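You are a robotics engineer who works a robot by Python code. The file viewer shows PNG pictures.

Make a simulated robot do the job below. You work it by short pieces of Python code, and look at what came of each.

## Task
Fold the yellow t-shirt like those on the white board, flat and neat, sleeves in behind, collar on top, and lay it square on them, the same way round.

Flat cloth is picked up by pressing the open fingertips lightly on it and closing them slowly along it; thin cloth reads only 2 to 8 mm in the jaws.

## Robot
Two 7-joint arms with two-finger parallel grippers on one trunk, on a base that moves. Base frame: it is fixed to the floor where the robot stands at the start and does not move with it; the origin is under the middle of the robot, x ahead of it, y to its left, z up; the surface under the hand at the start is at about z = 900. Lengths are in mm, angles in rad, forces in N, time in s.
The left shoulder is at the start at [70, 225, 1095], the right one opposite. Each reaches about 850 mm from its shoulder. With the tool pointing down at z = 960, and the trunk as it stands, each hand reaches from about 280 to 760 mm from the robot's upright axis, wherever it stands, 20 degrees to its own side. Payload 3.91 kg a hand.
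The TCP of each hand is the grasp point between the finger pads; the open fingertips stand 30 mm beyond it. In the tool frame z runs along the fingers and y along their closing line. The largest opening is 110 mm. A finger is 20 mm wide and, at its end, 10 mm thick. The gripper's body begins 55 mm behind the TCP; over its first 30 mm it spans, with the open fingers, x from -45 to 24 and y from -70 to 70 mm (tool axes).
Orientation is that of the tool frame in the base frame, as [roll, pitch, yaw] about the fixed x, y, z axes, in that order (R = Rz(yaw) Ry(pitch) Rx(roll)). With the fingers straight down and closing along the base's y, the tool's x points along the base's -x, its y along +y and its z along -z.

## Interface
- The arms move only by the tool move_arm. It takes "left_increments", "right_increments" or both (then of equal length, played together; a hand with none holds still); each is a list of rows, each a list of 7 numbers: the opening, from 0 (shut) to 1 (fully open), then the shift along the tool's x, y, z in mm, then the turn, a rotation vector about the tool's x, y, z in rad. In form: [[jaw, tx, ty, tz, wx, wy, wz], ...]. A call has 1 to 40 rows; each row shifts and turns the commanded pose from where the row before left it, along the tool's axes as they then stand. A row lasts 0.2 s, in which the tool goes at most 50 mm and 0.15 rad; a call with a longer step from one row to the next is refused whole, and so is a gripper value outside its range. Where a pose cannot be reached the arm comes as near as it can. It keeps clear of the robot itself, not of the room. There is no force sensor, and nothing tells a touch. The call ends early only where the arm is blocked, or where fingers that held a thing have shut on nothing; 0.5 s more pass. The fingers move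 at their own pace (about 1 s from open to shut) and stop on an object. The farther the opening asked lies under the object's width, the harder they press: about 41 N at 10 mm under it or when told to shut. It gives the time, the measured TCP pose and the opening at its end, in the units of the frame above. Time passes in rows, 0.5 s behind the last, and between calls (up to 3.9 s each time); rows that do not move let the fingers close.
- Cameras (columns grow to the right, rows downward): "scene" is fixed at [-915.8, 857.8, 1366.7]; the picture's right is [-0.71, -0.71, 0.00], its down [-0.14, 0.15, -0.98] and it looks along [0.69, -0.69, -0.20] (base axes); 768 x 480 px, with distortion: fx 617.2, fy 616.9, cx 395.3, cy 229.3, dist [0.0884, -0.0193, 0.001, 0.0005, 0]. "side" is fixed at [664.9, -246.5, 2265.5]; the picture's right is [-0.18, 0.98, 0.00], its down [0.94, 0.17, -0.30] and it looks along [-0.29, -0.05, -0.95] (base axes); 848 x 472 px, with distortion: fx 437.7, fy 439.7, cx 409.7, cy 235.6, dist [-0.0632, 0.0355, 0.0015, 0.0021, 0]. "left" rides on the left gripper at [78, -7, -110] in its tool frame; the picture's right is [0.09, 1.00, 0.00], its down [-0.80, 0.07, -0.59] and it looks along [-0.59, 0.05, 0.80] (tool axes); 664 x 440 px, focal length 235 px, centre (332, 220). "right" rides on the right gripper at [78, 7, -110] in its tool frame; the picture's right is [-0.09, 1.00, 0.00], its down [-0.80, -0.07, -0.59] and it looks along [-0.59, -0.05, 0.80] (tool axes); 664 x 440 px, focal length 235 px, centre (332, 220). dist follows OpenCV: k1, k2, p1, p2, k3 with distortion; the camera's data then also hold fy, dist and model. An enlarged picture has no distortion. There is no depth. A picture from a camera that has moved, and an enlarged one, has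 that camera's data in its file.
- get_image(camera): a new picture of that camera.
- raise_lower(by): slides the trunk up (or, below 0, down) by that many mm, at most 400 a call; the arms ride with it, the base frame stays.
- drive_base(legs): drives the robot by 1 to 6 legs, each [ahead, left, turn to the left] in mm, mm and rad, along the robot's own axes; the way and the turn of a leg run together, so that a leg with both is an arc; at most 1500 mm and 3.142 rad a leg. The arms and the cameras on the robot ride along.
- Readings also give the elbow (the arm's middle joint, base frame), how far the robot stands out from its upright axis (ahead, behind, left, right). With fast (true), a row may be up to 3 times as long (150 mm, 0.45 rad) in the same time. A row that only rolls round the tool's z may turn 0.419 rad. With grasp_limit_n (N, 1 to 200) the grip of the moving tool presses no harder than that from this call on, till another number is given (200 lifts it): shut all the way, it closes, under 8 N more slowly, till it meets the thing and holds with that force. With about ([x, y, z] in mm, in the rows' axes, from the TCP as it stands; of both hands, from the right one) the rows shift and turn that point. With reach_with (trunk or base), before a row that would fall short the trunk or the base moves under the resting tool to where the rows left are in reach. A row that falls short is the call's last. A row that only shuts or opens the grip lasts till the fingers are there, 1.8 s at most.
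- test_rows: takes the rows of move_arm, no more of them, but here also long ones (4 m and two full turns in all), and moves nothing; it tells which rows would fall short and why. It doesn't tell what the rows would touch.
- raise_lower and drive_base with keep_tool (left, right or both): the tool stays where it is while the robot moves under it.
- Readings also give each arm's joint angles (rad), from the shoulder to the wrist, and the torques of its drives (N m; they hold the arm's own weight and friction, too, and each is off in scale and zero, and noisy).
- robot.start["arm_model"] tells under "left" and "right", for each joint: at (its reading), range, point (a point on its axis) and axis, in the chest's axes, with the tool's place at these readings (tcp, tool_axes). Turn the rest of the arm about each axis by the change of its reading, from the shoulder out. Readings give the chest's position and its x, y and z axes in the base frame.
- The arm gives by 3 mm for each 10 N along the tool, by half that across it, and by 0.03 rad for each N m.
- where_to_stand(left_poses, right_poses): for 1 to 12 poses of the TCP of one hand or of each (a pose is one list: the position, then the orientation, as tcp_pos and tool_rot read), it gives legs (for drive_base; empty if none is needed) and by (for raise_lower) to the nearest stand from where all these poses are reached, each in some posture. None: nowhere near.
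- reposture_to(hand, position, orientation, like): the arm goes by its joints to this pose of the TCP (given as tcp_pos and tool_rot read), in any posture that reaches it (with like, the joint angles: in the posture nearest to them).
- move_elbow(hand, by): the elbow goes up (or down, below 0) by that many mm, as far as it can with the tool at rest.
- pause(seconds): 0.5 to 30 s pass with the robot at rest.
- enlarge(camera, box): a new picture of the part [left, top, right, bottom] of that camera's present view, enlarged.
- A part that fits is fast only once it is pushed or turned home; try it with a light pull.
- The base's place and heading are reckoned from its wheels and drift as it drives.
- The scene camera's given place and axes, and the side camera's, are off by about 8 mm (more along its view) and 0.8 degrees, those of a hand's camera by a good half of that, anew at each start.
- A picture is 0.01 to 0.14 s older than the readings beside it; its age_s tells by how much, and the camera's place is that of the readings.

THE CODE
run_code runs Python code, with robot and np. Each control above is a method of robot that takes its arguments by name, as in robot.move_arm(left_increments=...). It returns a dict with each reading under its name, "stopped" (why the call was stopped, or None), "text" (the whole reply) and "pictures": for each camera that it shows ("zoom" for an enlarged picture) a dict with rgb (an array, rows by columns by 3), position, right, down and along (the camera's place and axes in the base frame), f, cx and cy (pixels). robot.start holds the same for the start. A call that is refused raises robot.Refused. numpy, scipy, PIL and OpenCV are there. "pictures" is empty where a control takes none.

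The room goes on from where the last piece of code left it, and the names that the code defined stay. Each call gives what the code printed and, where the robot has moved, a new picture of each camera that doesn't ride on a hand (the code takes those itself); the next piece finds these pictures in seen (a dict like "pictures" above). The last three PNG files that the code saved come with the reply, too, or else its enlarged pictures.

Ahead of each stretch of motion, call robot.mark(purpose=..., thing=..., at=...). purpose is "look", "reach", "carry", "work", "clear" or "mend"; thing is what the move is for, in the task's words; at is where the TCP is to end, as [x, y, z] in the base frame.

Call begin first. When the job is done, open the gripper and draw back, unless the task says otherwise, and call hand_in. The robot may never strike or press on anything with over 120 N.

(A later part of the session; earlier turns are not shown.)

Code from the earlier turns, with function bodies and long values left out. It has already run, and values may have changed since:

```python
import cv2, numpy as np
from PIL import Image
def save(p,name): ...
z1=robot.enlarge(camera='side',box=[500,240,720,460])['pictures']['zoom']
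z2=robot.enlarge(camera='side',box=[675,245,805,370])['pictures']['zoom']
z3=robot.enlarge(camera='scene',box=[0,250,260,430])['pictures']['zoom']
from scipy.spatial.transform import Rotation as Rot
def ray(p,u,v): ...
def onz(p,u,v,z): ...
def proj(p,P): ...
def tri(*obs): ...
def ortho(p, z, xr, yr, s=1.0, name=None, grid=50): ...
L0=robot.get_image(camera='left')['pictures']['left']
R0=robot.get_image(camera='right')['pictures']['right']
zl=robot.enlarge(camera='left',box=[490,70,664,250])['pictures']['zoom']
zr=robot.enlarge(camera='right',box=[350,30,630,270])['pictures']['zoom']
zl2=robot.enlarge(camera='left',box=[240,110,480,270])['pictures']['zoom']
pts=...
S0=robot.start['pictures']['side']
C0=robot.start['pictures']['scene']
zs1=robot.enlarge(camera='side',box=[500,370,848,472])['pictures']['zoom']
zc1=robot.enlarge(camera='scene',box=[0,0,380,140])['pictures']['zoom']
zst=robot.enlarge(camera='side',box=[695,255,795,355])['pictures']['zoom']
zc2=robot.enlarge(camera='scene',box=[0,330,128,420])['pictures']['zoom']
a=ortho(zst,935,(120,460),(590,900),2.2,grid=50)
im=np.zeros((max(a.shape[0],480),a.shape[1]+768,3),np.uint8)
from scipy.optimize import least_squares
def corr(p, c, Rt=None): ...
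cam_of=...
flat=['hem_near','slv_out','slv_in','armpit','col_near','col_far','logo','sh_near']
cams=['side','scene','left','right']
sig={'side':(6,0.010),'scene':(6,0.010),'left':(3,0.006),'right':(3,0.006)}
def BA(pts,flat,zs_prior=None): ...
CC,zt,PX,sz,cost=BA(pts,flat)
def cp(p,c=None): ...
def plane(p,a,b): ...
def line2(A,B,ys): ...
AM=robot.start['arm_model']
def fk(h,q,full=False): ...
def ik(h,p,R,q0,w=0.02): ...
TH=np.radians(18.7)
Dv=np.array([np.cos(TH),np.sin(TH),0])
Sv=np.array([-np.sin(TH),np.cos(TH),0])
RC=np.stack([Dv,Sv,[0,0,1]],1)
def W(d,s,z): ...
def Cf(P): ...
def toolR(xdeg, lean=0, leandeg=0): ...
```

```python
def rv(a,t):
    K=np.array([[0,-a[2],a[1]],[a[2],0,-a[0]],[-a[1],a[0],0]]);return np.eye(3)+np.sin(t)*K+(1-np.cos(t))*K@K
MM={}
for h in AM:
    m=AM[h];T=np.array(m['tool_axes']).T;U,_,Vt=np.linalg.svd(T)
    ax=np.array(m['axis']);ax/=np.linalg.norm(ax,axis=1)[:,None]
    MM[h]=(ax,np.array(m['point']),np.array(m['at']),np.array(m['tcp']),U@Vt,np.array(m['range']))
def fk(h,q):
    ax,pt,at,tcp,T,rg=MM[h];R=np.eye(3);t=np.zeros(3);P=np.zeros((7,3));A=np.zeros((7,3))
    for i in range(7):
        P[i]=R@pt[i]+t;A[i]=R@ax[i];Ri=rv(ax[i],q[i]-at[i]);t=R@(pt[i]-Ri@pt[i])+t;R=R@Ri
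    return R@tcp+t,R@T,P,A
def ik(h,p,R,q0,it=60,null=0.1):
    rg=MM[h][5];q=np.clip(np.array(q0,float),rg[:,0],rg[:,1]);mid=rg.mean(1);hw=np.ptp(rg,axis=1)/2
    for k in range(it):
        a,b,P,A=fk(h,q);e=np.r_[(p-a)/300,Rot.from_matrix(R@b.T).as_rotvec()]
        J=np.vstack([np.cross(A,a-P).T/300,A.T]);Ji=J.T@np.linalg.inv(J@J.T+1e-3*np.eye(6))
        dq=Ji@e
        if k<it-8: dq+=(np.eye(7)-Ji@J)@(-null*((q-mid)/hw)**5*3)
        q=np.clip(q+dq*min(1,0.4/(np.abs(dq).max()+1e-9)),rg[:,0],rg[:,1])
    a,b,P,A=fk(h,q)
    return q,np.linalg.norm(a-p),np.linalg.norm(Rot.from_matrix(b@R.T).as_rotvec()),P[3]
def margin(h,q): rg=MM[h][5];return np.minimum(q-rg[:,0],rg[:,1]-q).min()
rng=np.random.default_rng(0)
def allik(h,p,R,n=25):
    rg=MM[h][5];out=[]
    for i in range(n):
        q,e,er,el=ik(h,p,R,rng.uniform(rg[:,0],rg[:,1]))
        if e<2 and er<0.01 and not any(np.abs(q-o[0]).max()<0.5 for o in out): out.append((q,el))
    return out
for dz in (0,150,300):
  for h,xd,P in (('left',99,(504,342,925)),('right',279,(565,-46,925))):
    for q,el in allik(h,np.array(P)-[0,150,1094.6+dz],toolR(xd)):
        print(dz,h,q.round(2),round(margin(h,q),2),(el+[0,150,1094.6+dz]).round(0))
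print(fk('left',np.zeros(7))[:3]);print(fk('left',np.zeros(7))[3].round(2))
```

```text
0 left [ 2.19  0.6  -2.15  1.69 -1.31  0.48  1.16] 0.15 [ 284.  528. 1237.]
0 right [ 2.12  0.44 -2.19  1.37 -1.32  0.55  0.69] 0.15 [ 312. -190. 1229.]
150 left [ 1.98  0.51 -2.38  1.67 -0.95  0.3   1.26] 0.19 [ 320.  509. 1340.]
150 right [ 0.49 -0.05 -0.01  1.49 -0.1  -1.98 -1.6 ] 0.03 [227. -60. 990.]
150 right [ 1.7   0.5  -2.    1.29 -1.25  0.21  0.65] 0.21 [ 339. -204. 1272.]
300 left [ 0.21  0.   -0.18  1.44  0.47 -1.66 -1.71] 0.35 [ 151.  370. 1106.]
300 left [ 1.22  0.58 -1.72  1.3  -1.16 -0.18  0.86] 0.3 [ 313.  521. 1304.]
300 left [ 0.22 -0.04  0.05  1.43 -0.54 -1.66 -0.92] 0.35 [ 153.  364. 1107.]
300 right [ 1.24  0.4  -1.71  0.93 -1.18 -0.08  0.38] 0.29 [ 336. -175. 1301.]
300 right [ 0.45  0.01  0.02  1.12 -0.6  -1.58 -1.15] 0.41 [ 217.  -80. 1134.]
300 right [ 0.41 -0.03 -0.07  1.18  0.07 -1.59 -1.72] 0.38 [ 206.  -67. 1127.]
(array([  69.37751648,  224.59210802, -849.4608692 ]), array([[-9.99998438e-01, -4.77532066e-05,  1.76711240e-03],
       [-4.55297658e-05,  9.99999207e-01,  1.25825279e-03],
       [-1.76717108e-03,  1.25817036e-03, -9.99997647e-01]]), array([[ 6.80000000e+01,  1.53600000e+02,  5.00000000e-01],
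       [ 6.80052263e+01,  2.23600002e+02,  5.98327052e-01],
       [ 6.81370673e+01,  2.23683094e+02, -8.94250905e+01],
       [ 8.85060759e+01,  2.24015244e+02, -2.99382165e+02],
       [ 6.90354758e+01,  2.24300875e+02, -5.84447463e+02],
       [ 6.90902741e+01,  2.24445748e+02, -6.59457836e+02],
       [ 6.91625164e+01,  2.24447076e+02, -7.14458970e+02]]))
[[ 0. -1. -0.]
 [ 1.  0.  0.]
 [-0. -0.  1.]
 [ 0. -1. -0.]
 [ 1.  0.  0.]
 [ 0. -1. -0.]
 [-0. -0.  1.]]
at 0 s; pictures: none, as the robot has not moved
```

```python
def runseq(h,q,seq,dz,s0=150,d0=0,pr=True):
    prev=None;worst=9
    for it in seq:
        d,s,z,xd,ln,ld=it;P=np.array([d-d0,s-s0,z-1094.6-dz],float);R=toolR(xd,ln,ld)
        if prev is not None:
            for f in (0.25,0.5,0.75):
                q=ik(h,prev[0]+f*(P-prev[0]),Rot.from_rotvec(f*Rot.from_matrix(R@prev[1].T).as_rotvec()).as_matrix()@prev[1],q,20)[0]
        q,e,er,el=ik(h,P,R,q,40);prev=(P,R)
        if pr: print('  ',it,q.round(2),'err',round(e,1),round(er,3),'m',round(margin(h,q),2),(el+[d0,s0,1094.6+dz]).round(0))
    return q
sl=[(504,342,925,99,0,0),(600,342,1115,90,0,0),(400,342,935,90,45,0),(570,342,925,90,0,0),(415,342,1085,90,0,0),(590,342,935,90,35,180),(415,160,930,180,0,0),(485,160,1190,135,0,0)]
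sr=[(565,-46,925,279,0,0),(600,-46,1115,270,0,0),(400,-46,935,270,45,0),(570,-46,925,270,0,0),(415,-46,1085,270,0,0),(590,-46,935,270,35,180),(555,160,930,360,0,0),(530,100,1190,315,0,0)]
for dz in (220,320):
  for nm,ql,qr in (('down',[0.21,0,-0.18,1.44,0.47,-1.66,-1.71],[0.45,0,0,1.12,-0.3,-1.58,-1.4]),('out',[1.22,0.58,-1.72,1.3,-1.16,-0.18,0.86],[1.24,0.4,-1.71,0.93,-1.18,-0.08,0.38])):
    print(dz,nm,'L');runseq('left',np.array(ql),sl,dz);print(dz,nm,'R');runseq('right',np.array(qr),sr,dz)
```

```text
220 down L
   (504, 342, 925, 99, 0, 0) [ 0.24  0.04 -0.17  1.64  0.28 -1.88 -1.52] err 0.0 0.0 m 0.13 [ 159.  383. 1029.]
   (600, 342, 1115, 90, 0, 0) [ 0.79 -0.02 -0.07  1.4   0.06 -2.01 -1.55] err 33.5 0.176 m 0.0 [ 294.  365. 1118.]
   (400, 342, 935, 90, 45, 0) [-0.45  0.66 -0.46  2.27  0.41 -0.93 -1.15] err 0.0 0.0 m 0.24 [ -21.  552. 1090.]
   (570, 342, 925, 90, 0, 0) [ 0.45 -0.05  0.02  1.34 -0.23 -1.8  -1.34] err 0.0 0.0 m 0.21 [ 217.  359. 1054.]
   (415, 342, 1085, 90, 0, 0) [ 0.26  0.04 -0.13  2.18  0.09 -2.01 -1.51] err 82.1 0.433 m 0.0 [ 165.  383. 1031.]
   (590, 342, 935, 90, 35, 180) [ 1.19 -0.05  0.01  0.08  0.01 -1.87 -1.53] err 9.1 0.002 m 0.04 [ 353.  359. 1222.]
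   (415, 160, 930, 180, 0, 0) [ 1.28 -0.4  -0.98  0.03  1.47 -2.01 -2.15] err 253.9 1.258 m 0.0 [ 329.  241. 1248.]
   (485, 160, 1190, 135, 0, 0) [ 1.84 -0.4  -1.5   0.03  1.47 -2.01 -2.59] err 347.9 1.307 m 0.0 [ 326.  238. 1389.]
220 down R
   (565, -46, 925, 279, 0, 0) [ 0.43 -0.05  0.01  1.37 -0.21 -1.81 -1.51] err 0.0 0.0 m 0.2 [ 212.  -62. 1051.]
   (600, -46, 1115, 270, 0, 0) [ 0.79 -0.02 -0.07  1.4   0.06 -2.01 -1.55] err 33.7 0.178 m 0.0 [ 295.  -68. 1117.]
   (400, -46, 935, 270, 45, 0) [-0.46  0.66 -0.45  2.27  0.4  -0.93 -1.15] err 0.0 0.0 m 0.24 [ -23. -253. 1089.]
   (570, -46, 925, 270, 0, 0) [ 0.45 -0.05  0.02  1.34 -0.23 -1.8  -1.34] err 0.0 0.0 m 0.2 [ 217.  -62. 1054.]
   (415, -46, 1085, 270, 0, 0) [ 0.26  0.04 -0.13  2.18  0.09 -2.01 -1.52] err 82.6 0.435 m 0.0 [ 165.  -85. 1030.]
   (590, -46, 935, 270, 35, 180) [ 1.2  -0.05  0.01  0.05  0.   -1.86 -1.52] err 9.2 0.002 m 0.02 [ 355.  -63. 1225.]
   (555, 160, 930, 360, 0, 0) [ 0.65 -0.29 -0.13  0.97 -0.99 -1.75 -1.87] err 0.0 0.0 m 0.11 [ 258.   12. 1099.]
   (530, 100, 1190, 315, 0, 0) [ 0.84 -0.25 -0.28  1.57  0.06 -2.01 -2.03] err 81.9 0.431 m 0.0 [ 296.    2. 1136.]
220 out L
   (504, 342, 925, 99, 0, 0) [ 1.49  0.63 -1.88  1.49 -1.21 -0.03  1.02] err 0.0 0.0 m 0.25 [ 320.  536. 1291.]
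   (600, 342, 1115, 90, 0, 0) [ 1.99  0.35 -2.18  1.15 -1.32  0.54  0.75] err 0.0 0.0 m 0.15 [ 335.  462. 1421.]
   (400, 342, 935, 90, 45, 0) [ 0.54  1.19 -1.53  2.27  0.42 -1.04 -0.38] err 0.0 0.0 m 0.24 [ 136.  644. 1204.]
   (570, 342, 925, 90, 0, 0) [ 1.48  0.46 -1.87  1.13 -1.23  0.07  0.7 ] err 0.0 0.0 m 0.24 [ 344.  490. 1284.]
   (415, 342, 1085, 90, 0, 0) [ 2.08  0.81 -2.06  2.07 -1.31  0.25  1.21] err 0.0 0.0 m 0.16 [ 264.  579. 1414.]
   (590, 342, 935, 90, 35, 180) [ 1.28 -0.07 -2.57  0.03  0.05  1.89  1.65] err 130.7 0.555 m 0.0 [ 349.  341. 1214.]
   (415, 160, 930, 180, 0, 0) [-1.15 -0.4  -2.57  0.03  1.47  0.1   3.  ] err 773.5 1.914 m 0.0 [-187.  246. 1219.]
   (485, 160, 1190, 135, 0, 0) [-1.15 -0.4  -2.57  0.03  1.47  0.1   3.  ] err 853.5 2.5 m 0.0 [-187.  246. 1219.]
220 out R
   (565, -46, 925, 279, 0, 0) [ 1.48  0.48 -1.88  1.17 -1.22  0.06  0.55] err 0.0 0.0 m 0.24 [ 342. -197. 1285.]
   (600, -46, 1115, 270, 0, 0) [ 1.99  0.36 -2.18  1.15 -1.32  0.54  0.75] err 0.0 0.0 m 0.15 [ 335. -166. 1421.]
   (400, -46, 935, 270, 45, 0) [ 0.54  1.19 -1.53  2.27  0.41 -1.04 -0.38] err 0.0 0.0 m 0.24 [ 135. -348. 1204.]
   (570, -46, 925, 270, 0, 0) [ 1.48  0.46 -1.87  1.13 -1.23  0.07  0.69] err 0.0 0.0 m 0.24 [ 343. -193. 1284.]
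   (415, -46, 1085, 270, 0, 0) [ 2.08  0.81 -2.07  2.07 -1.31  0.25  1.2 ] err 0.0 0.0 m 0.15 [ 263. -283. 1414.]
   (590, -46, 935, 270, 35, 180) [ 1.36  0.02 -2.57  0.2   0.08  1.8   1.67] err 111.5 0.552 m 0.0 [ 358.  -71. 1235.]
   (555, 160, 930, 360, 0, 0) [ 1.48 -0.07 -1.92  0.85 -1.25  0.15 -0.61] err 0.0 0.0 m 0.22 [ 364.  -36. 1280.]
   (530, 100, 1190, 315, 0, 0) [ 2.24  0.14 -2.15  1.39 -1.24  0.73  0.39] err 0.0 0.0 m 0.23 [ 310. -101. 1491.]
320 down L
   (504, 342, 925, 99, 0, 0) [ 0.19 -0.02 -0.12  1.4   0.24 -1.6  -1.53] err 0.0 0.0 m 0.38 [ 146.  366. 1125.]
   (600, 342, 1115, 90, 0, 0) [ 0.63 -0.02 -0.08  1.33  0.09 -1.97 -1.57] err 0.0 0.0 m 0.04 [ 261.  366. 1185.]
   (400, 342, 935, 90, 45, 0) [-0.38  0.63 -0.6   1.96  0.43 -0.69 -1.07] err 0.0 0.0 m 0.55 [  -8.  541. 1177.]
   (570, 342, 925, 90, 0, 0) [ 0.55  0.09 -0.07  0.94 -0.88 -1.43 -0.68] err 0.0 0.0 m 0.49 [ 241.  398. 1171.]
   (415, 342, 1085, 90, 0, 0) [ 0.03  0.07 -0.15  2.07  0.15 -2.01 -1.55] err 15.5 0.081 m 0.0 [  96.  391. 1116.]
   (590, 342, 935, 90, 35, 180) [ 1.08 -0.05  0.01  0.03  0.   -1.71 -1.53] err 47.2 0.014 m 0.0 [ 341.  359. 1291.]
   (415, 160, 930, 180, 0, 0) [ 0.12 -0.05 -0.69  1.49  0.65 -1.64  0.05] err 0.0 0.0 m 0.35 [ 120.  346. 1120.]
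   (485, 160, 1190, 135, 0, 0) [ 0.55 -0.17 -0.5   1.69  0.19 -2.01 -0.42] err 49.4 0.26 m 0.0 [ 237.  313. 1174.]
320 down R
   (565, -46, 925, 279, 0, 0) [ 0.45  0.03 -0.02  1.07 -0.55 -1.51 -1.18] err 0.0 0.0 m 0.43 [ 218.  -84. 1154.]
   (600, -46, 1115, 270, 0, 0) [ 0.63 -0.04 -0.04  1.34 -0.02 -1.97 -1.5 ] err 0.0 0.0 m 0.04 [ 261.  -64. 1184.]
   (400, -46, 935, 270, 45, 0) [-0.36  0.66 -0.63  1.97  0.44 -0.7  -1.03] err 0.0 0.0 m 0.55 [-1.000e+00 -2.520e+02  1.181e+03]
   (570, -46, 925, 270, 0, 0) [ 0.55  0.09 -0.07  0.93 -0.9  -1.43 -0.67] err 0.0 0.0 m 0.49 [ 242. -102. 1171.]
   (415, -46, 1085, 270, 0, 0) [ 0.03  0.07 -0.15  2.07  0.14 -2.01 -1.55] err 15.8 0.083 m 0.0 [  96.  -94. 1116.]
   (590, -46, 935, 270, 35, 180) [ 1.08 -0.05  0.    0.03  0.   -1.71 -1.53] err 47.0 0.014 m 0.0 [ 342.  -63. 1291.]
   (555, 160, 930, 360, 0, 0) [ 0.81 -0.15 -0.56  0.57 -0.97 -1.2  -1.7 ] err 0.0 0.0 m 0.25 [ 294.  -20. 1225.]
   (530, 100, 1190, 315, 0, 0) [ 0.61 -0.19 -0.33  1.58  0.06 -2.01 -2.03] err 39.1 0.206 m 0.0 [ 251.  -13. 1185.]
320 out L
   (504, 342, 925, 99, 0, 0) [ 1.16  0.56 -1.68  1.23 -1.14 -0.22  0.8 ] err 0.0 0.0 m 0.32 [ 310.  516. 1308.]
   (600, 342, 1115, 90, 0, 0) [ 1.72  0.39 -2.03  1.09 -1.27  0.31  0.72] err 0.0 0.0 m 0.19 [ 350.  471. 1450.]
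   (400, 342, 935, 90, 45, 0) [ 0.32  0.99 -1.47  1.95  0.59 -0.85 -0.53] err 0.0 0.0 m 0.56 [ 128.  613. 1244.]
   (570, 342, 925, 90, 0, 0) [ 0.9   0.31 -0.89  0.72 -1.29 -0.7   0.08] err 0.0 0.0 m 0.18 [ 305.  450. 1246.]
   (415, 342, 1085, 90, 0, 0) [ 1.71  0.82 -1.97  1.97 -1.26 -0.03  1.13] err 0.0 0.0 m 0.21 [ 285.  580. 1438.]
   (590, 342, 935, 90, 35, 180) [ 1.37  0.04 -2.57  0.43  0.01  1.55  1.6 ] err 160.8 0.57 m 0.0 [ 359.  375. 1340.]
   (415, 160, 930, 180, 0, 0) [ 0.99  0.24 -1.52  1.34 -1.33 -0.52  2.59] err 0.0 0.0 m 0.14 [ 317.  424. 1254.]
   (485, 160, 1190, 135, 0, 0) [ 1.98  0.17 -2.    1.55 -1.23  0.42  2.15] err 0.0 0.0 m 0.24 [ 345.  405. 1528.]
320 out R
   (565, -46, 925, 279, 0, 0) [ 1.18  0.37 -1.65  0.84 -1.16 -0.13  0.3 ] err 0.0 0.0 m 0.3 [ 332. -166. 1304.]
   (600, -46, 1115, 270, 0, 0) [ 1.72  0.39 -2.03  1.09 -1.28  0.31  0.72] err 0.0 0.0 m 0.19 [ 350. -174. 1449.]
   (400, -46, 935, 270, 45, 0) [ 0.32  0.99 -1.47  1.96  0.59 -0.85 -0.52] err 0.0 0.0 m 0.56 [ 127. -317. 1244.]
   (570, -46, 925, 270, 0, 0) [ 0.91  0.31 -0.92  0.72 -1.29 -0.68  0.1 ] err 0.0 0.0 m 0.18 [ 306. -154. 1247.]
   (415, -46, 1085, 270, 0, 0) [ 1.71  0.82 -1.97  1.97 -1.26 -0.03  1.13] err 0.0 0.0 m 0.21 [ 284. -284. 1438.]
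   (590, -46, 935, 270, 35, 180) [ 1.37  0.04 -2.57  0.43  0.01  1.55  1.6 ] err 161.3 0.574 m 0.0 [ 359.  -78. 1339.]
   (555, 160, 930, 360, 0, 0) [ 1.21 -0.26 -1.93  0.36 -1.15  0.1  -0.86] err 0.0 0.0 m 0.14 [ 332.   20. 1308.]
   (530, 100, 1190, 315, 0, 0) [ 1.98  0.19 -2.08  1.41 -1.22  0.47  0.42] err 0.0 0.0 m 0.25 [ 345. -115. 1526.]
at 0 s; pictures: none, as the robot has not moved
```

```python
def show(r):
    print('t',r['t'],'stopped',r['stopped'])
    for h in ('left','right'):
        print(h,'dsz',Cf(r[h+'_tcp_pos']).round(1),'w',r[h+'_gripper_width'],'q',np.round(r[h+'_joint angles'],2),'tq',r[h+'_joint torques'])
    print('base',r['robot x, y, heading'],'chest',r['chest position'])
robot.mark(purpose='reach',thing='yellow t-shirt',at=W(504,342,1040).tolist())
r=robot.drive_base(legs=[[-25.1,147.0,0.3244]]); show(r)
r=robot.raise_lower(by=280); show(r); last=r
print(r['text'])
```

```text
t 1.9 stopped None
left dsz [ 205.7  377.8 1218.3] w 110.0 q [ 0.62  2.56  0.08  2.12  1.17  2.01 -1.58] tq [-0.38, 4.93, 3.25, -7.17, -0.06, -0.01, 0.16]
right dsz [ 305.   187.3 1241.7] w 110.0 q [ 2.86  0.07 -2.23  1.4   1.39  1.84 -0.87] tq [9.86, 7.15, 1.3, -6.72, 0.09, 0.04, -0.13]
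base [-45.2, 136.8, 0.315] chest [-46.6, 141.9, 1094.6]
t 5.9 stopped None
left dsz [ 207.1  376.5 1498.1] w 110.0 q [ 0.62  2.56  0.08  2.12  1.17  2.01 -1.58] tq [0.07, 3.73, 3.12, -7.2, -0.17, 0.18, 0.06]
right dsz [ 306.1  185.6 1521.3] w 110.0 q [ 2.87  0.07 -2.23  1.4   1.39  1.84 -0.87] tq [9.05, 6.62, 2.19, -6.84, -0.13, 0.0, -0.19]
base [-45.2, 136.8, 0.315] chest [-45.1, 141.0, 1374.2]
t: 5.9
left_tcp_pos: [75.5, 423.0, 1498.1]
left_tool_rot: [-3.133, -0.004, -2.822]
left_gripper_width: 110.0
left_joint angles: [0.621, 2.559, 0.082, 2.122, 1.169, 2.011, -1.578]
left_joint torques: [0.07, 3.73, 3.12, -7.2, -0.17, 0.18, 0.06]
left_elbow: [-227.0, 489.0, 1590.0]
right_tcp_pos: [230.4, 273.9, 1521.3]
right_tool_rot: [-3.14, -0.002, -2.82]
right_gripper_width: 110.0
right_joint angles: [2.866, 0.072, -2.231, 1.405, 1.393, 1.836, -0.869]
right_joint torques: [9.05, 6.62, 2.19, -6.84, -0.13, 0.0, -0.19]
right_elbow: [181.0, -29.0, 1660.0]
trunk travel left (down, up): [-870.0, 70.0]
robot x, y, heading: [-45.2, 136.8, 0.315]
stands out: [410.0, 260.0, 470.0, 300.0]
chest position: [-45.1, 141.0, 1374.2]
chest axes: [[0.9489, 0.3156, -0.002], [-0.3156, 0.9489, -0.0013], [0.0015, 0.0018, 1.0]]
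at 6 s; pictures: scene, side
```

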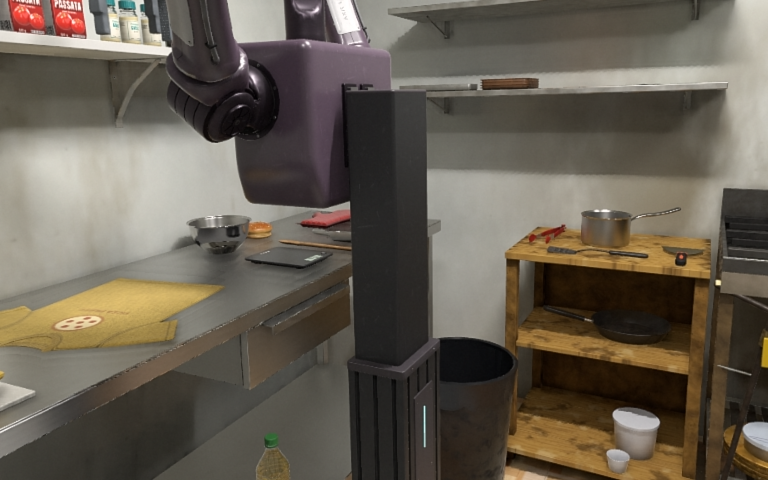

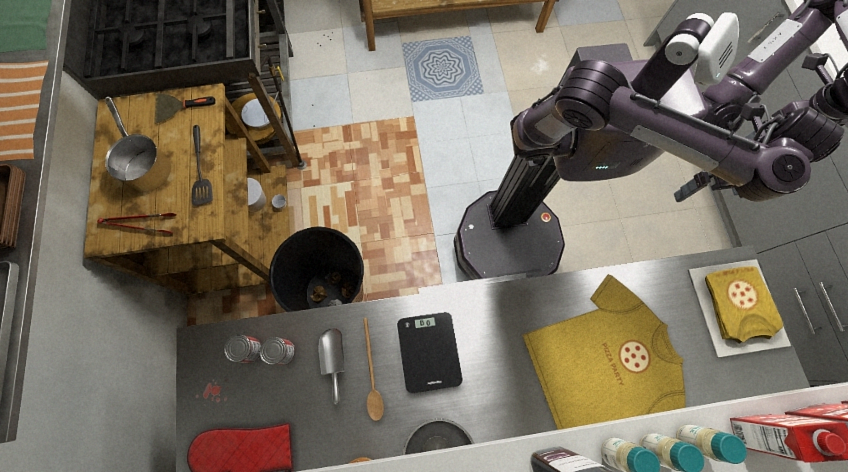

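```python
def chest(r):
    return np.array(r['chest position']),np.array(r['chest axes']).T
def to_chest(r,Pc,Rc):
    o,B=chest(r);return B.T@(RC@np.array(Pc,float)-o),B.T@RC@Rc
def rpy(Rc): return Rot.from_matrix(RC@Rc).as_euler('xyz').tolist()
HL=robot.get_image(camera='left')['pictures']['left']; HR=robot.get_image(camera='right')['pictures']['right']
Image.fromarray(np.vstack([HL['rgb'],HR['rgb']])).save('h.png')
pre={'left':((504,342,1030),toolR(99)),'right':((565,-46,1030),toolR(279))}
o,B=chest(last)
for h in pre:
    p,R=to_chest(last,*pre[h]);q0=np.array(last[h+'_joint angles'])
    for q,el in allik(h,p,R,30):
        print(h,q.round(2),round(margin(h,q),2))
        path=[Cf(o+B@fk(h,q0+(q-q0)*f)[0]) for f in np.linspace(0,1,7)]
        print('    ',[x.round(0).tolist() for x in path])
```

```text
left [ 1.65  0.67 -1.95  1.59 -1.24  0.06  1.09] 0.23
     [[205.0, 375.0, 1499.0], [248.0, 389.0, 1531.0], [351.0, 423.0, 1535.0], [481.0, 416.0, 1453.0], [558.0, 338.0, 1295.0], [541.0, 280.0, 1124.0], [504.0, 342.0, 1030.0]]
left [ 0.27  0.06 -0.16  1.73  0.24 -2.   -1.49] 0.01
     [[205.0, 375.0, 1499.0], [232.0, 304.0, 1581.0], [315.0, 378.0, 1706.0], [467.0, 553.0, 1684.0], [606.0, 646.0, 1456.0], [622.0, 550.0, 1172.0], [504.0, 342.0, 1030.0]]
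right [ 1.63  0.49 -1.96  1.26 -1.24  0.16  0.63] 0.23
     [[304.0, 184.0, 1523.0], [329.0, 233.0, 1512.0], [409.0, 271.0, 1493.0], [521.0, 268.0, 1428.0], [612.0, 207.0, 1304.0], [631.0, 94.0, 1152.0], [565.0, -46.0, 1030.0]]
right [ 0.47  0.01 -0.14  1.45  0.19 -1.93 -1.79] 0.08
     [[304.0, 184.0, 1523.0], [202.0, 308.0, 1553.0], [234.0, 339.0, 1703.0], [444.0, 279.0, 1769.0], [675.0, 167.0, 1611.0], [732.0, 50.0, 1299.0], [565.0, -46.0, 1030.0]]
at 6 s; pictures: h.png
```

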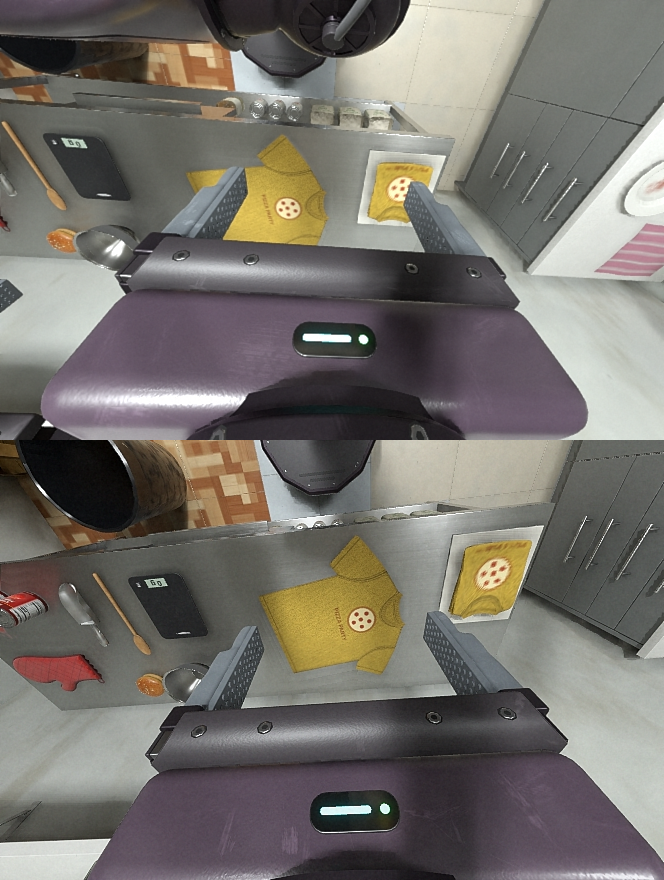

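```python
zr2=robot.enlarge(camera='right',box=[245,85,425,245])['pictures']['zoom']; save(zr2,'z1.png'); cam_of[id(zr2)]='right'
zr3=robot.enlarge(camera='right',box=[430,80,560,195])['pictures']['zoom']; save(zr3,'z2.png'); cam_of[id(zr3)]='right'
robot.mark(purpose='reach',thing='yellow t-shirt',at=W(565,-46,1030).tolist())
r=robot.reposture_to(hand='right',position=W(*pre['right'][0]).tolist(),orientation=rpy(pre['right'][1]),like=[1.63,0.49,-1.96,1.26,-1.24,0.16,0.63]); show(r)
robot.mark(purpose='reach',thing='yellow t-shirt',at=W(504,342,1030).tolist())
r=robot.reposture_to(hand='left',position=W(*pre['left'][0]).tolist(),orientation=rpy(pre['left'][1]),like=[1.65,0.67,-1.95,1.59,-1.24,0.06,1.09]); show(r); last=r
L1=robot.get_image(camera='left')['pictures']['left']; R1=robot.get_image(camera='right')['pictures']['right']
cam_of[id(L1)]='left';cam_of[id(R1)]='right'
Image.fromarray(np.vstack([L1['rgb'],R1['rgb']])).save('h.png')
```

```text
t 10.5 stopped None
left dsz [ 206.9  375.3 1498.4] w 110.0 q [ 0.63  2.56  0.08  2.13  1.17  2.01 -1.58] tq [0.18, 3.88, 2.67, -6.84, -0.13, 0.08, 0.11]
right dsz [ 565.4  -46.1 1029.7] w 110.0 q [ 1.67  0.48 -2.03  1.29 -1.19  0.2   0.66] tq [20.4, 0.86, 6.66, -1.12, -0.01, -0.13, -0.09]
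base [-45.2, 136.8, 0.315] chest [-43.3, 140.3, 1375.6]
t 14.9 stopped None
left dsz [ 505.1  342.5 1029.4] w 110.0 q [ 1.63  0.68 -1.92  1.61 -1.25  0.03  1.09] tq [18.12, -0.1, 8.5, -1.02, -0.18, 0.17, 0.08]
right dsz [ 565.5  -45.7 1029.9] w 110.0 q [ 1.68  0.49 -2.03  1.31 -1.19  0.19  0.67] tq [19.84, 0.37, 6.23, -1.24, -0.07, -0.04, -0.16]
base [-45.2, 136.8, 0.315] chest [-40.8, 141.0, 1375.5]
at 15 s; pictures: scene, side, z1.png, z2.png, h.png
```

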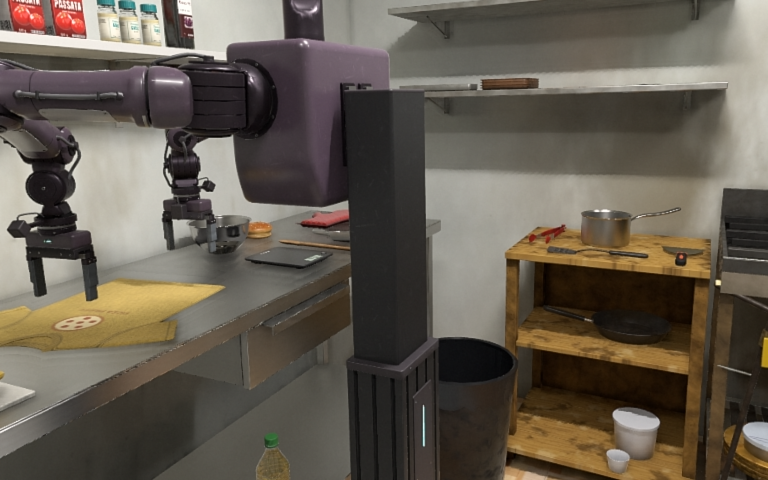

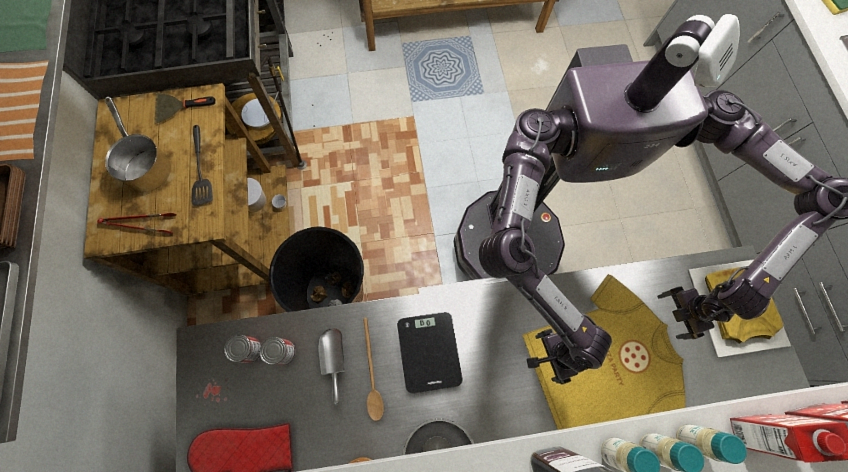

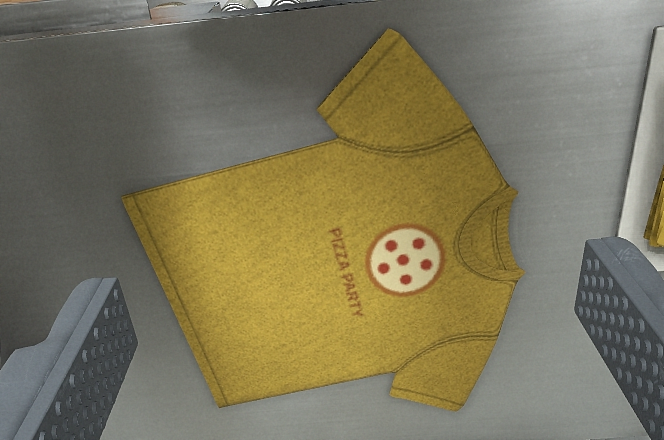

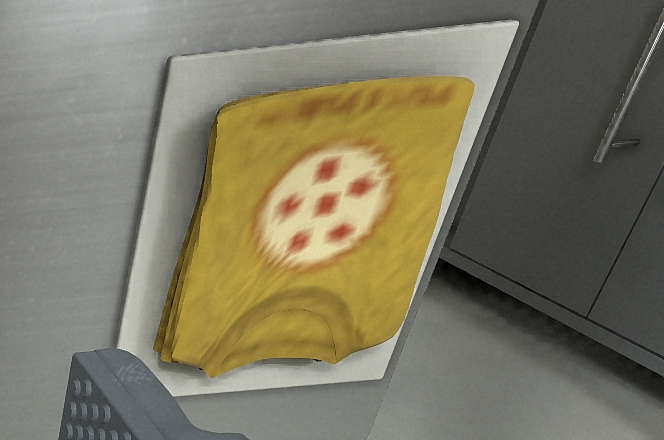

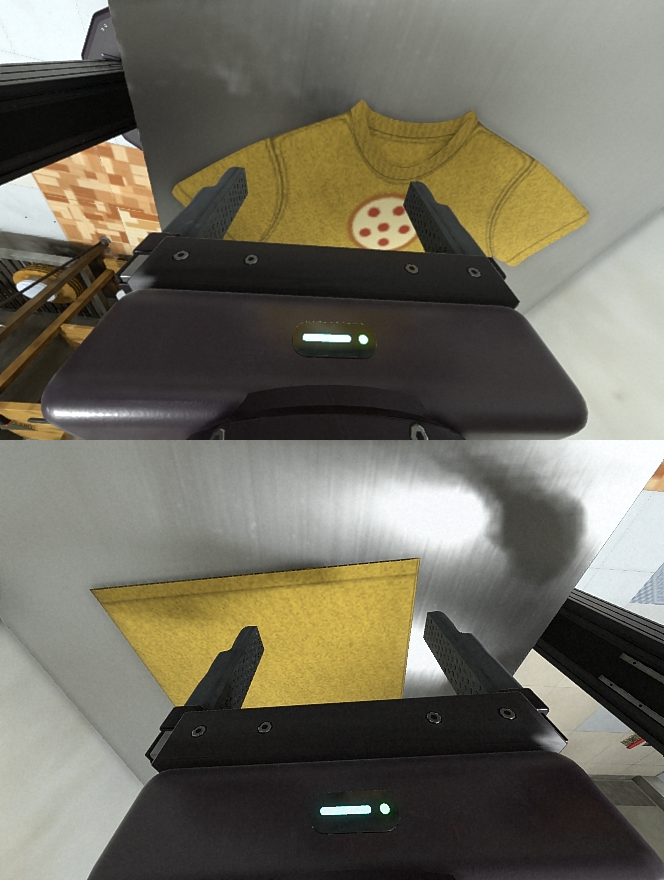

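```python
zL1=robot.enlarge(camera='left',box=[320,80,600,266])['pictures']['zoom']; save(zL1,'z1.png'); cam_of[id(zL1)]='left'
zL2=robot.enlarge(camera='left',box=[150,80,430,266])['pictures']['zoom']; save(zL2,'z2.png'); cam_of[id(zL2)]='left'
zR1=robot.enlarge(camera='right',box=[80,60,440,270])['pictures']['zoom']; save(zR1,'z3.png'); cam_of[id(zR1)]='right'
```

```text
at 15 s; pictures: z1.png, z2.png, z3.png
```

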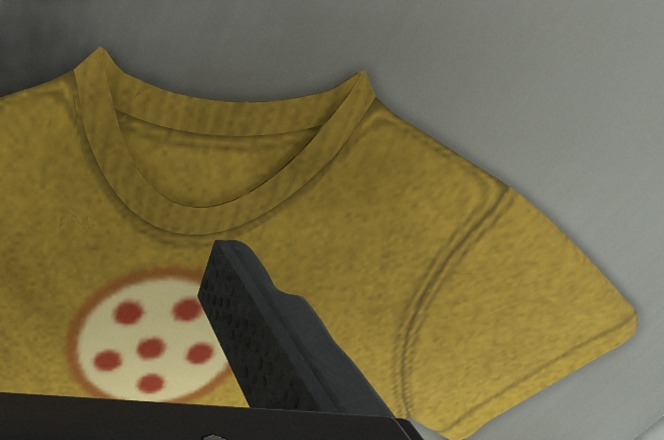

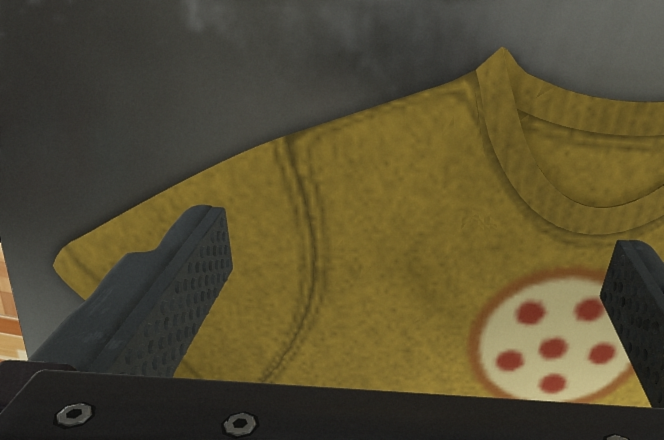

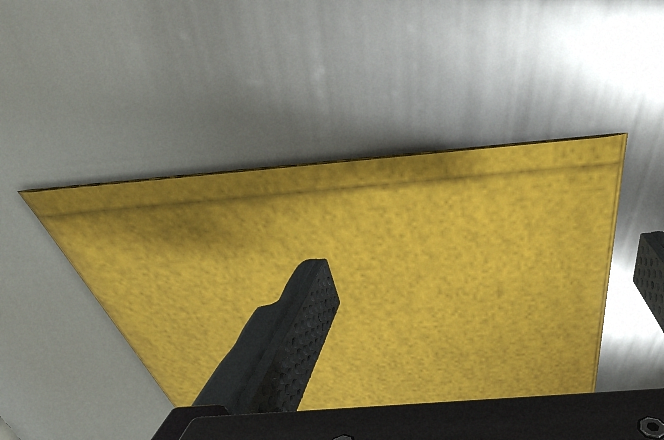

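```python
pts['hem_near']+=[(zr2,122,198),(zR1,627,133.5)]
pts['hem_far']=[(z3,334,75),(zr2,220,407),(zR1,18,191.5)]
pts['slv_out']+=[(zr2,394,28),(zL2,55,255)]
pts['slv_in']+=[(zr2,318,110)]
pts['armpit']+=[(zr2,338,139)]
pts['col_near']+=[(zr2,518.5,192),(zL1,102,46),(zL2,503,46)]
pts['col_far']+=[(zr2,523.5,274),(zL1,364,70)]
pts['logo']+=[(zr2,403,260),(zL1,151,348),(zL2,553,348)]
pts['sh_near']+=[(zr2,474,128),(zL2,285,138)]
pts['fslv_out']=[(zr,458,404),(zr2,460,410),(zL1,638,322)]
pts['board_nr']+=[(zr3,170,57)]
pts['board_nl']=[(z2,490,55),(zr3,518,20)]
pts['board_fl']=[(z2,621,381),(zr3,382,379)]
pts['slogo']+=[(zr3,325,204)]
pts['scol']+=[(zr3,211,377)]
pts['scol2']=[(z2,556,348),(zr3,336,365)]
flat=['hem_near','hem_far','slv_out','slv_in','armpit','col_near','col_far','logo','sh_near','fslv_out']
old={id(p) for p in (z1,z2,z3,zr,zl,zl2,zs1,zc1,zc2,zst,S0,C0,L0,R0)}
def shift(p,g):
    Rz=Rot.from_rotvec([0,0,g[2]]).as_matrix();q=dict(p)
    q['position']=Rz@p['position']+[g[0],g[1],0]
    for k in ('right','down','along'): q[k]=Rz@p[k]
    return q
def BA(pts,flat,zs_prior=None):
    names=list(pts);X0=np.array([tri(*pts[k])[0] for k in names])
    def res(v):
        C={c:v[6*i:6*i+6] for i,c in enumerate(cams)};zt=v[24];g=v[25:28];X=v[28:].reshape(-1,3);r=list(g/[5,5,0.01]);cache={}
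        for c in cams: r+=list(C[c][:3]/sig[c][0])+list(C[c][3:]/sig[c][1])
        for k,x in zip(names,X):
            for p,u,w in pts[k]:
                if id(p) not in cache:
                    q=corr(p,C[cam_of[id(p)]]);cache[id(p)]=shift(q,g) if id(p) in old else q
                r+=list((proj(cache[id(p)],x)[0]-[u,w])/1.5)
            if k in flat: r.append((x[2]-zt)/1.5)
        if zs_prior: r.append((zt-zs_prior[0])/zs_prior[1])
        return np.array(r)
    s=least_squares(res,np.r_[np.zeros(24),897,0,0,0,X0.ravel()],loss='soft_l1',x_scale='jac')
    cov=np.linalg.inv(s.jac.T@s.jac)
    return {c:s.x[6*i:6*i+6] for i,c in enumerate(cams)},s.x[24],s.x[25:28],dict(zip(names,s.x[28:].reshape(-1,3))),np.sqrt(cov[24,24]),s.cost
CC,zt,G,PX,sz,cost=BA(pts,flat)
print(zt,sz,cost,G)
for c in cams: print(c,CC[c].round(4).tolist())
for k in PX: print(k,Cf(PX[k]).round(1))
def cp(p,c=None):
    c=c or cam_of[id(p)];q=corr(p,CC[c])
    return shift(q,G) if (c in('side','scene') or id(p) in old) else q
```

```text
901.2595431418556 3.322809918063587 29.843033895619364 [-1.16615044 -0.71784123  0.00406621]
side [5.192, -0.4369, -0.0398, 0.0016, 0.0051, -0.0025]
scene [-1.6114, 0.6771, 1.0325, -0.0004, -0.0053, 0.0185]
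left [2.7943, 5.1231, -1.9539, 0.0093, 0.0044, 0.0053]
right [-5.5124, -1.3864, 4.0079, -0.0008, 0.0019, 0.0014]
hem_near [488.8 -73.9 901.3]
slv_out [342.9 246.1 900.7]
slv_in [413.5 163.2 902.7]
armpit [446.2 182.6 901.3]
col_near [527.4 386.8 900.4]
col_far [633.6 403.6 901. ]
logo [600.8 251.5 902. ]
board_nr [366.2 507.1 904.7]
board_fr [641.7 507.1 906.9]
slogo [468.3 624.1 946.1]
scol [609.2 577.4 940.1]
cap1 [ 715.1   -3.7 1608.9]
cap2 [ 719.5  -68.3 1609.3]
cap3 [ 717.  -130.5 1609.2]
sh_near [447.3 331.  901.3]
hem_far [813.3 -21.8 902.1]
fslv_out [852.7 327.2 899.8]
board_nl [364.5 743.4 908.3]
board_fl [639.4 741.4 913.5]
scol2 [606.2 676.6 941.2]
at 15 s; pictures: none, as the robot has not moved
```

```python
def meas(r,h):
    return Cf(r[h+'_tcp_pos']),RC.T@Rot.from_euler('xyz',r[h+'_tool_rot']).as_matrix()
cmd={h:[np.array(pre[h][0],float),pre[h][1],1.0] for h in pre}
def tip(p,R): return np.array(p,float)-30*R[:,2]     # TCP for a fingertip point
def seg(a,b,n,ease=False):
    out=[];w=Rot.from_matrix(a[1].T@b[1]).as_rotvec()
    for i in range(1,n+1):
        f=i/n
        if ease: f=0.5*f+0.5*(0.5-0.5*np.cos(np.pi*f))
        out.append([np.array(a[0])+f*(np.array(b[0])-np.array(a[0])),a[1]@Rot.from_rotvec(w*f).as_matrix(),a[2]+f*(b[2]-a[2])])
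    return out
def rows(start,poses):
    out=[];p,R,_=start
    for q,Q,j in poses:
        out.append([float(np.clip(j,0,1))]+(R.T@(np.array(q)-p)).tolist()+Rot.from_matrix(R.T@Q).as_rotvec().tolist());p,R=np.array(q),Q
    return out
def go(L=None,R=None,test=False,**kw):
    global last
    a={}
    if L: a['left_increments']=rows(cmd['left'],L)
    if R: a['right_increments']=rows(cmd['right'],R)
    if test:
        t=robot.test_rows(**a);print(t['text']);return t
    r=robot.move_arm(**a,**kw);last=r
    if L: cmd['left']=list(L[-1])
    if R: cmd['right']=list(R[-1])
    print('t',r['t'],'stopped',r['stopped'])
    for h in ('left','right'):
        p,Q=meas(r,h)
        print(' ',h,p.round(1),'err',(p-cmd[h][0]).round(1),np.round(Rot.from_matrix(Q@cmd[h][1].T).as_rotvec(),3),'w',r[h+'_gripper_width'],'q',np.round(r[h+'_joint angles'],2),'tq',r[h+'_joint torques'])
    return r
def hands(name='h.png',box=None):
    o={}
    for h in ('left','right'):
        o[h]=(robot.enlarge(camera=h,box=box)['pictures']['zoom'] if box else robot.get_image(camera=h)['pictures'][h])
    Image.fromarray(np.vstack([o['left']['rgb'],o['right']['rgb']])).save(name);return o
J=46/110
gL=np.array([501.9,342.2]);gR=np.array([562.9,-41.7])
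robot.mark(purpose='reach',thing='yellow t-shirt',at=W(*gL,928).tolist())
r=go(seg(cmd['left'],[[*gL,938],toolR(99),J],6,True),seg(cmd['right'],[[*gR,938],toolR(279),J],6,True))
print(r['text'])
o=hands(box=[212,90,452,250])
z=robot.enlarge(camera='scene',box=[0,240,240,390])['pictures']['zoom']; save(z,'z1.png')
```

```text
t 17.3 stopped None
  left [501.9 341.9 938.1] err [ 0.  -0.3  0.1] [ 0.003 -0.001 -0.001] w 46.4 q [ 1.45  0.62 -1.97  1.47 -1.1  -0.06  1.02] tq [18.25, 1.0, 7.89, -0.3, -0.13, 0.14, 0.11]
  right [563.1 -41.8 938. ] err [ 0.2 -0.1  0. ] [-0.003  0.003  0.001] w 45.8 q [ 1.48  0.4  -2.06  1.14 -1.05  0.13  0.63] tq [20.67, 1.18, 5.69, -0.64, 0.02, -0.11, -0.14]
t: 17.3
left_tcp_pos: [365.8, 484.8, 938.1]
left_tool_rot: [3.14, -0.003, 2.053]
left_gripper_width: 46.4
left_joint angles: [1.449, 0.616, -1.969, 1.466, -1.096, -0.059, 1.021]
left_joint torques: [18.25, 1.0, 7.89, -0.3, -0.13, 0.14, 0.11]
left_elbow: [138.0, 604.0, 1337.0]
right_tcp_pos: [546.8, 141.0, 938.0]
right_tool_rot: [3.138, -0.002, -1.086]
right_gripper_width: 45.8
right_joint angles: [1.485, 0.405, -2.065, 1.143, -1.054, 0.134, 0.63]
right_joint torques: [20.67, 1.18, 5.69, -0.64, 0.02, -0.11, -0.14]
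right_elbow: [389.0, -61.0, 1342.0]
left joints allow a turn about the tool's z of: [4.189, -2.094]
right joints allow a turn about the tool's z of: [2.618, -3.84]
trunk travel left (down, up): [-870.0, 70.0]
robot x, y, heading: [-45.2, 136.8, 0.315]
stands out: [620.0, 260.0, 460.0, 410.0]
chest position: [-40.7, 141.0, 1375.5]
chest axes: [[0.9489, 0.3155, -0.005], [-0.3155, 0.9489, -0.0003], [0.0046, 0.0018, 1.0]]
at 17 s; pictures: scene, side, h.png, z1.png
```

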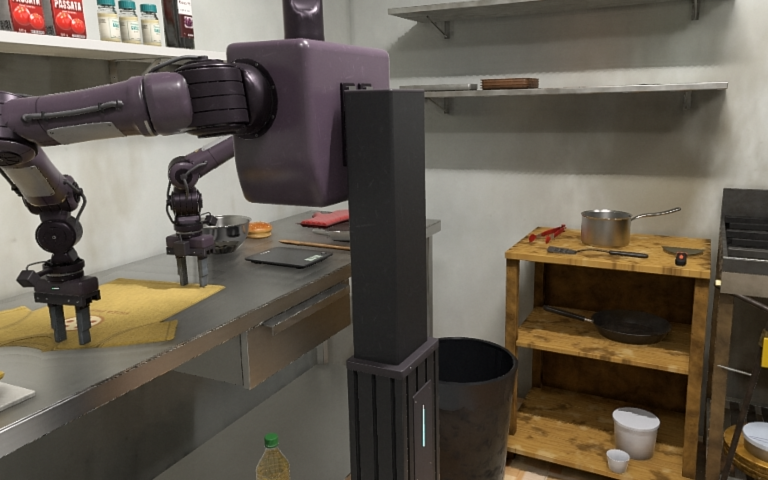

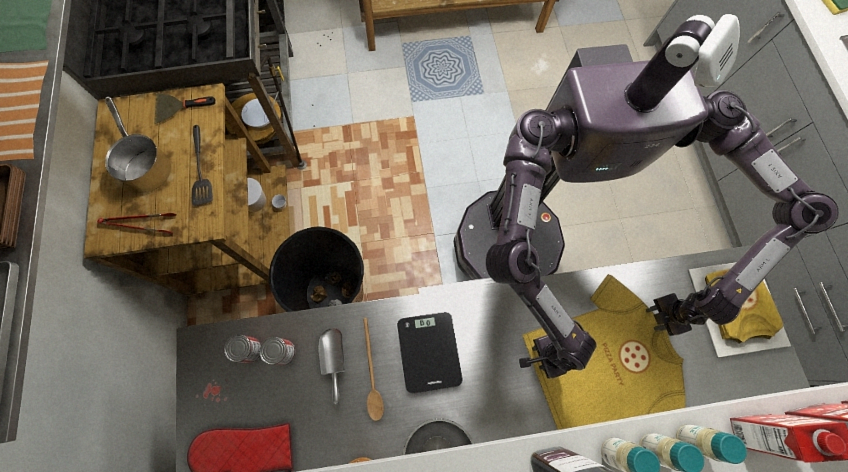

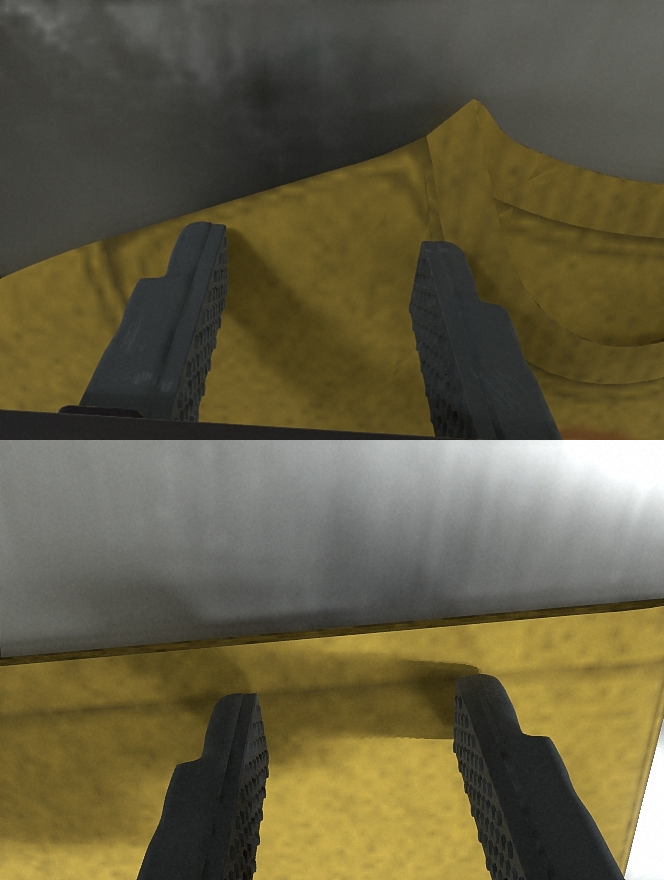

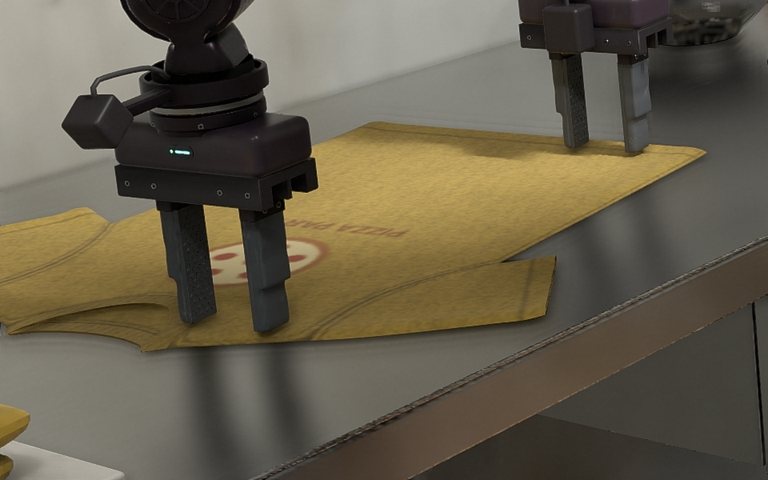

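```python
for zc in (933,930):
    r=go([[np.array([*gL,zc]),toolR(99),J]],[[np.array([*gR,zc]),toolR(279),J]])
o=hands(box=[212,90,452,250])
```

```text
t 17.9 stopped None
  left [502.6 342.2 933.1] err [0.7 0.  0.1] [ 0.003  0.001 -0.   ] w 46.4 q [ 1.44  0.61 -1.97  1.45 -1.09 -0.06  1.01] tq [17.73, 0.46, 7.55, -0.39, -0.05, 0.06, 0.07]
  right [563.5 -40.8 933.4] err [0.6 0.9 0.4] [-0.003  0.003  0.001] w 45.8 q [ 1.48  0.4  -2.07  1.13 -1.05  0.13  0.63] tq [20.18, 1.2, 5.52, -0.6, 0.0, -0.13, -0.06]
t 18.3 stopped None
  left [502.1 342.4 932.4] err [0.2 0.2 2.4] [ 0.003 -0.003 -0.   ] w 46.4 q [ 1.44  0.61 -1.97  1.45 -1.08 -0.06  1.01] tq [15.92, 0.58, 6.47, -0.34, -0.17, 0.13, 0.07]
  right [563.2 -41.2 932.7] err [0.3 0.5 2.7] [-0.002  0.     0.001] w 45.8 q [ 1.47  0.4  -2.07  1.13 -1.04  0.13  0.62] tq [16.62, 0.66, 4.02, -0.85, -0.27, 0.03, -0.15]
at 18 s; pictures: scene, side, h.png
```

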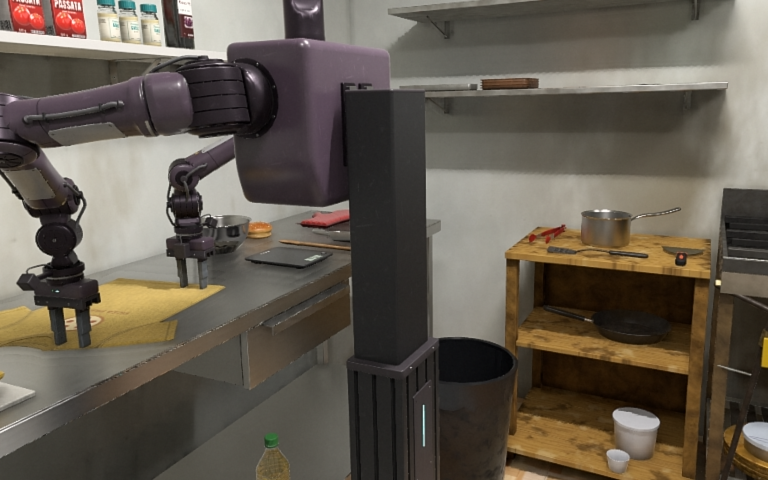

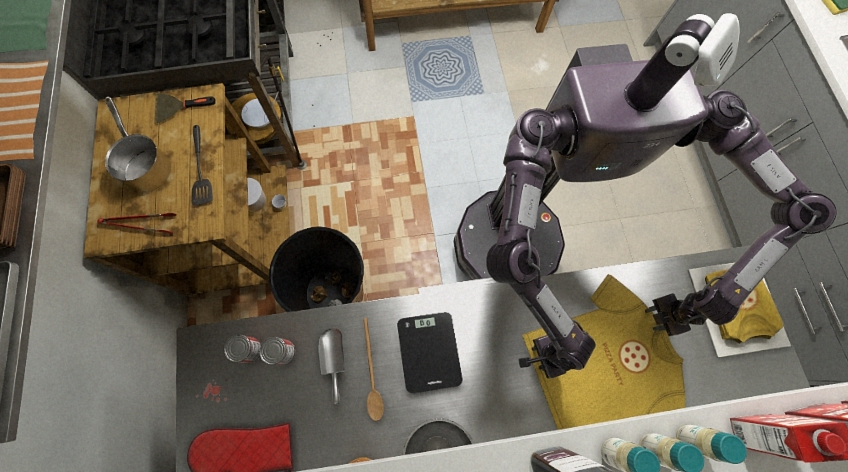

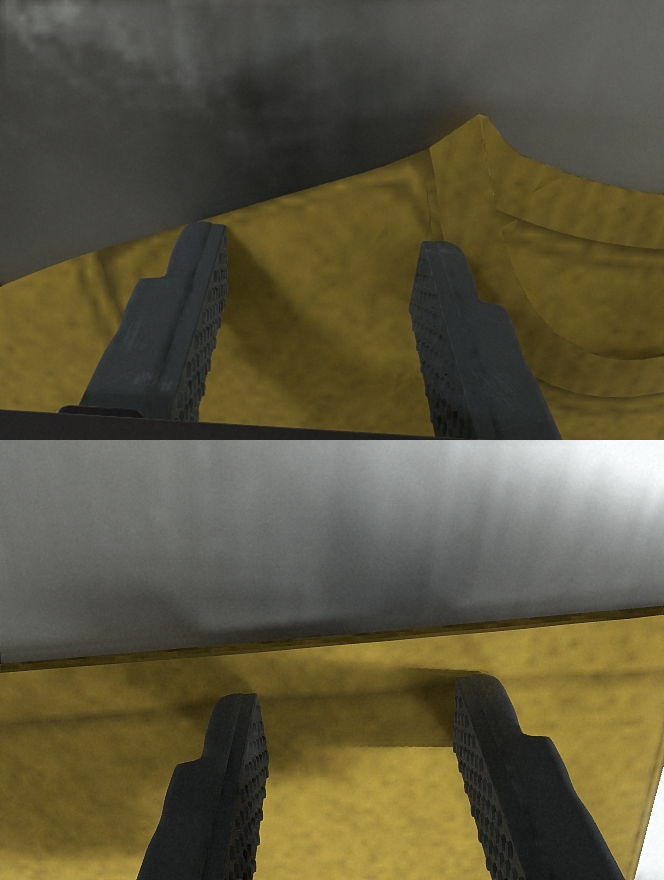

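```python
def closing(h,ws):
    return [[cmd[h][0],cmd[h][1],w/110] for w in ws]
ws=[41,36,31,26,21,16,12,0,0]
robot.mark(purpose='work',thing='yellow t-shirt',at=W(*gL,930).tolist())
r=go(closing('left',ws),closing('right',ws))
o=hands(box=[182,80,482,280])
z=robot.enlarge(camera='scene',box=[0,240,240,390])['pictures']['zoom']; save(z,'z1.png')
```

```text
t 46.1 stopped None
  left [502.6 342.2 932.4] err [0.7 0.  2.4] [-0.001 -0.004 -0.   ] w 4.6 q [ 1.46  0.61 -2.    1.46 -1.06 -0.04  1.02] tq [16.5, 0.82, 6.55, -0.48, -0.07, 0.02, 0.11]
  right [564.  -41.4 932.7] err [1.1 0.3 2.7] [ 0.003 -0.003  0.   ] w 4.0 q [ 1.47  0.4  -2.06  1.13 -1.04  0.13  0.62] tq [16.7, 1.37, 3.95, -0.44, -0.33, -0.14, -0.15]
at 46 s; pictures: scene, side, h.png, z1.png
```

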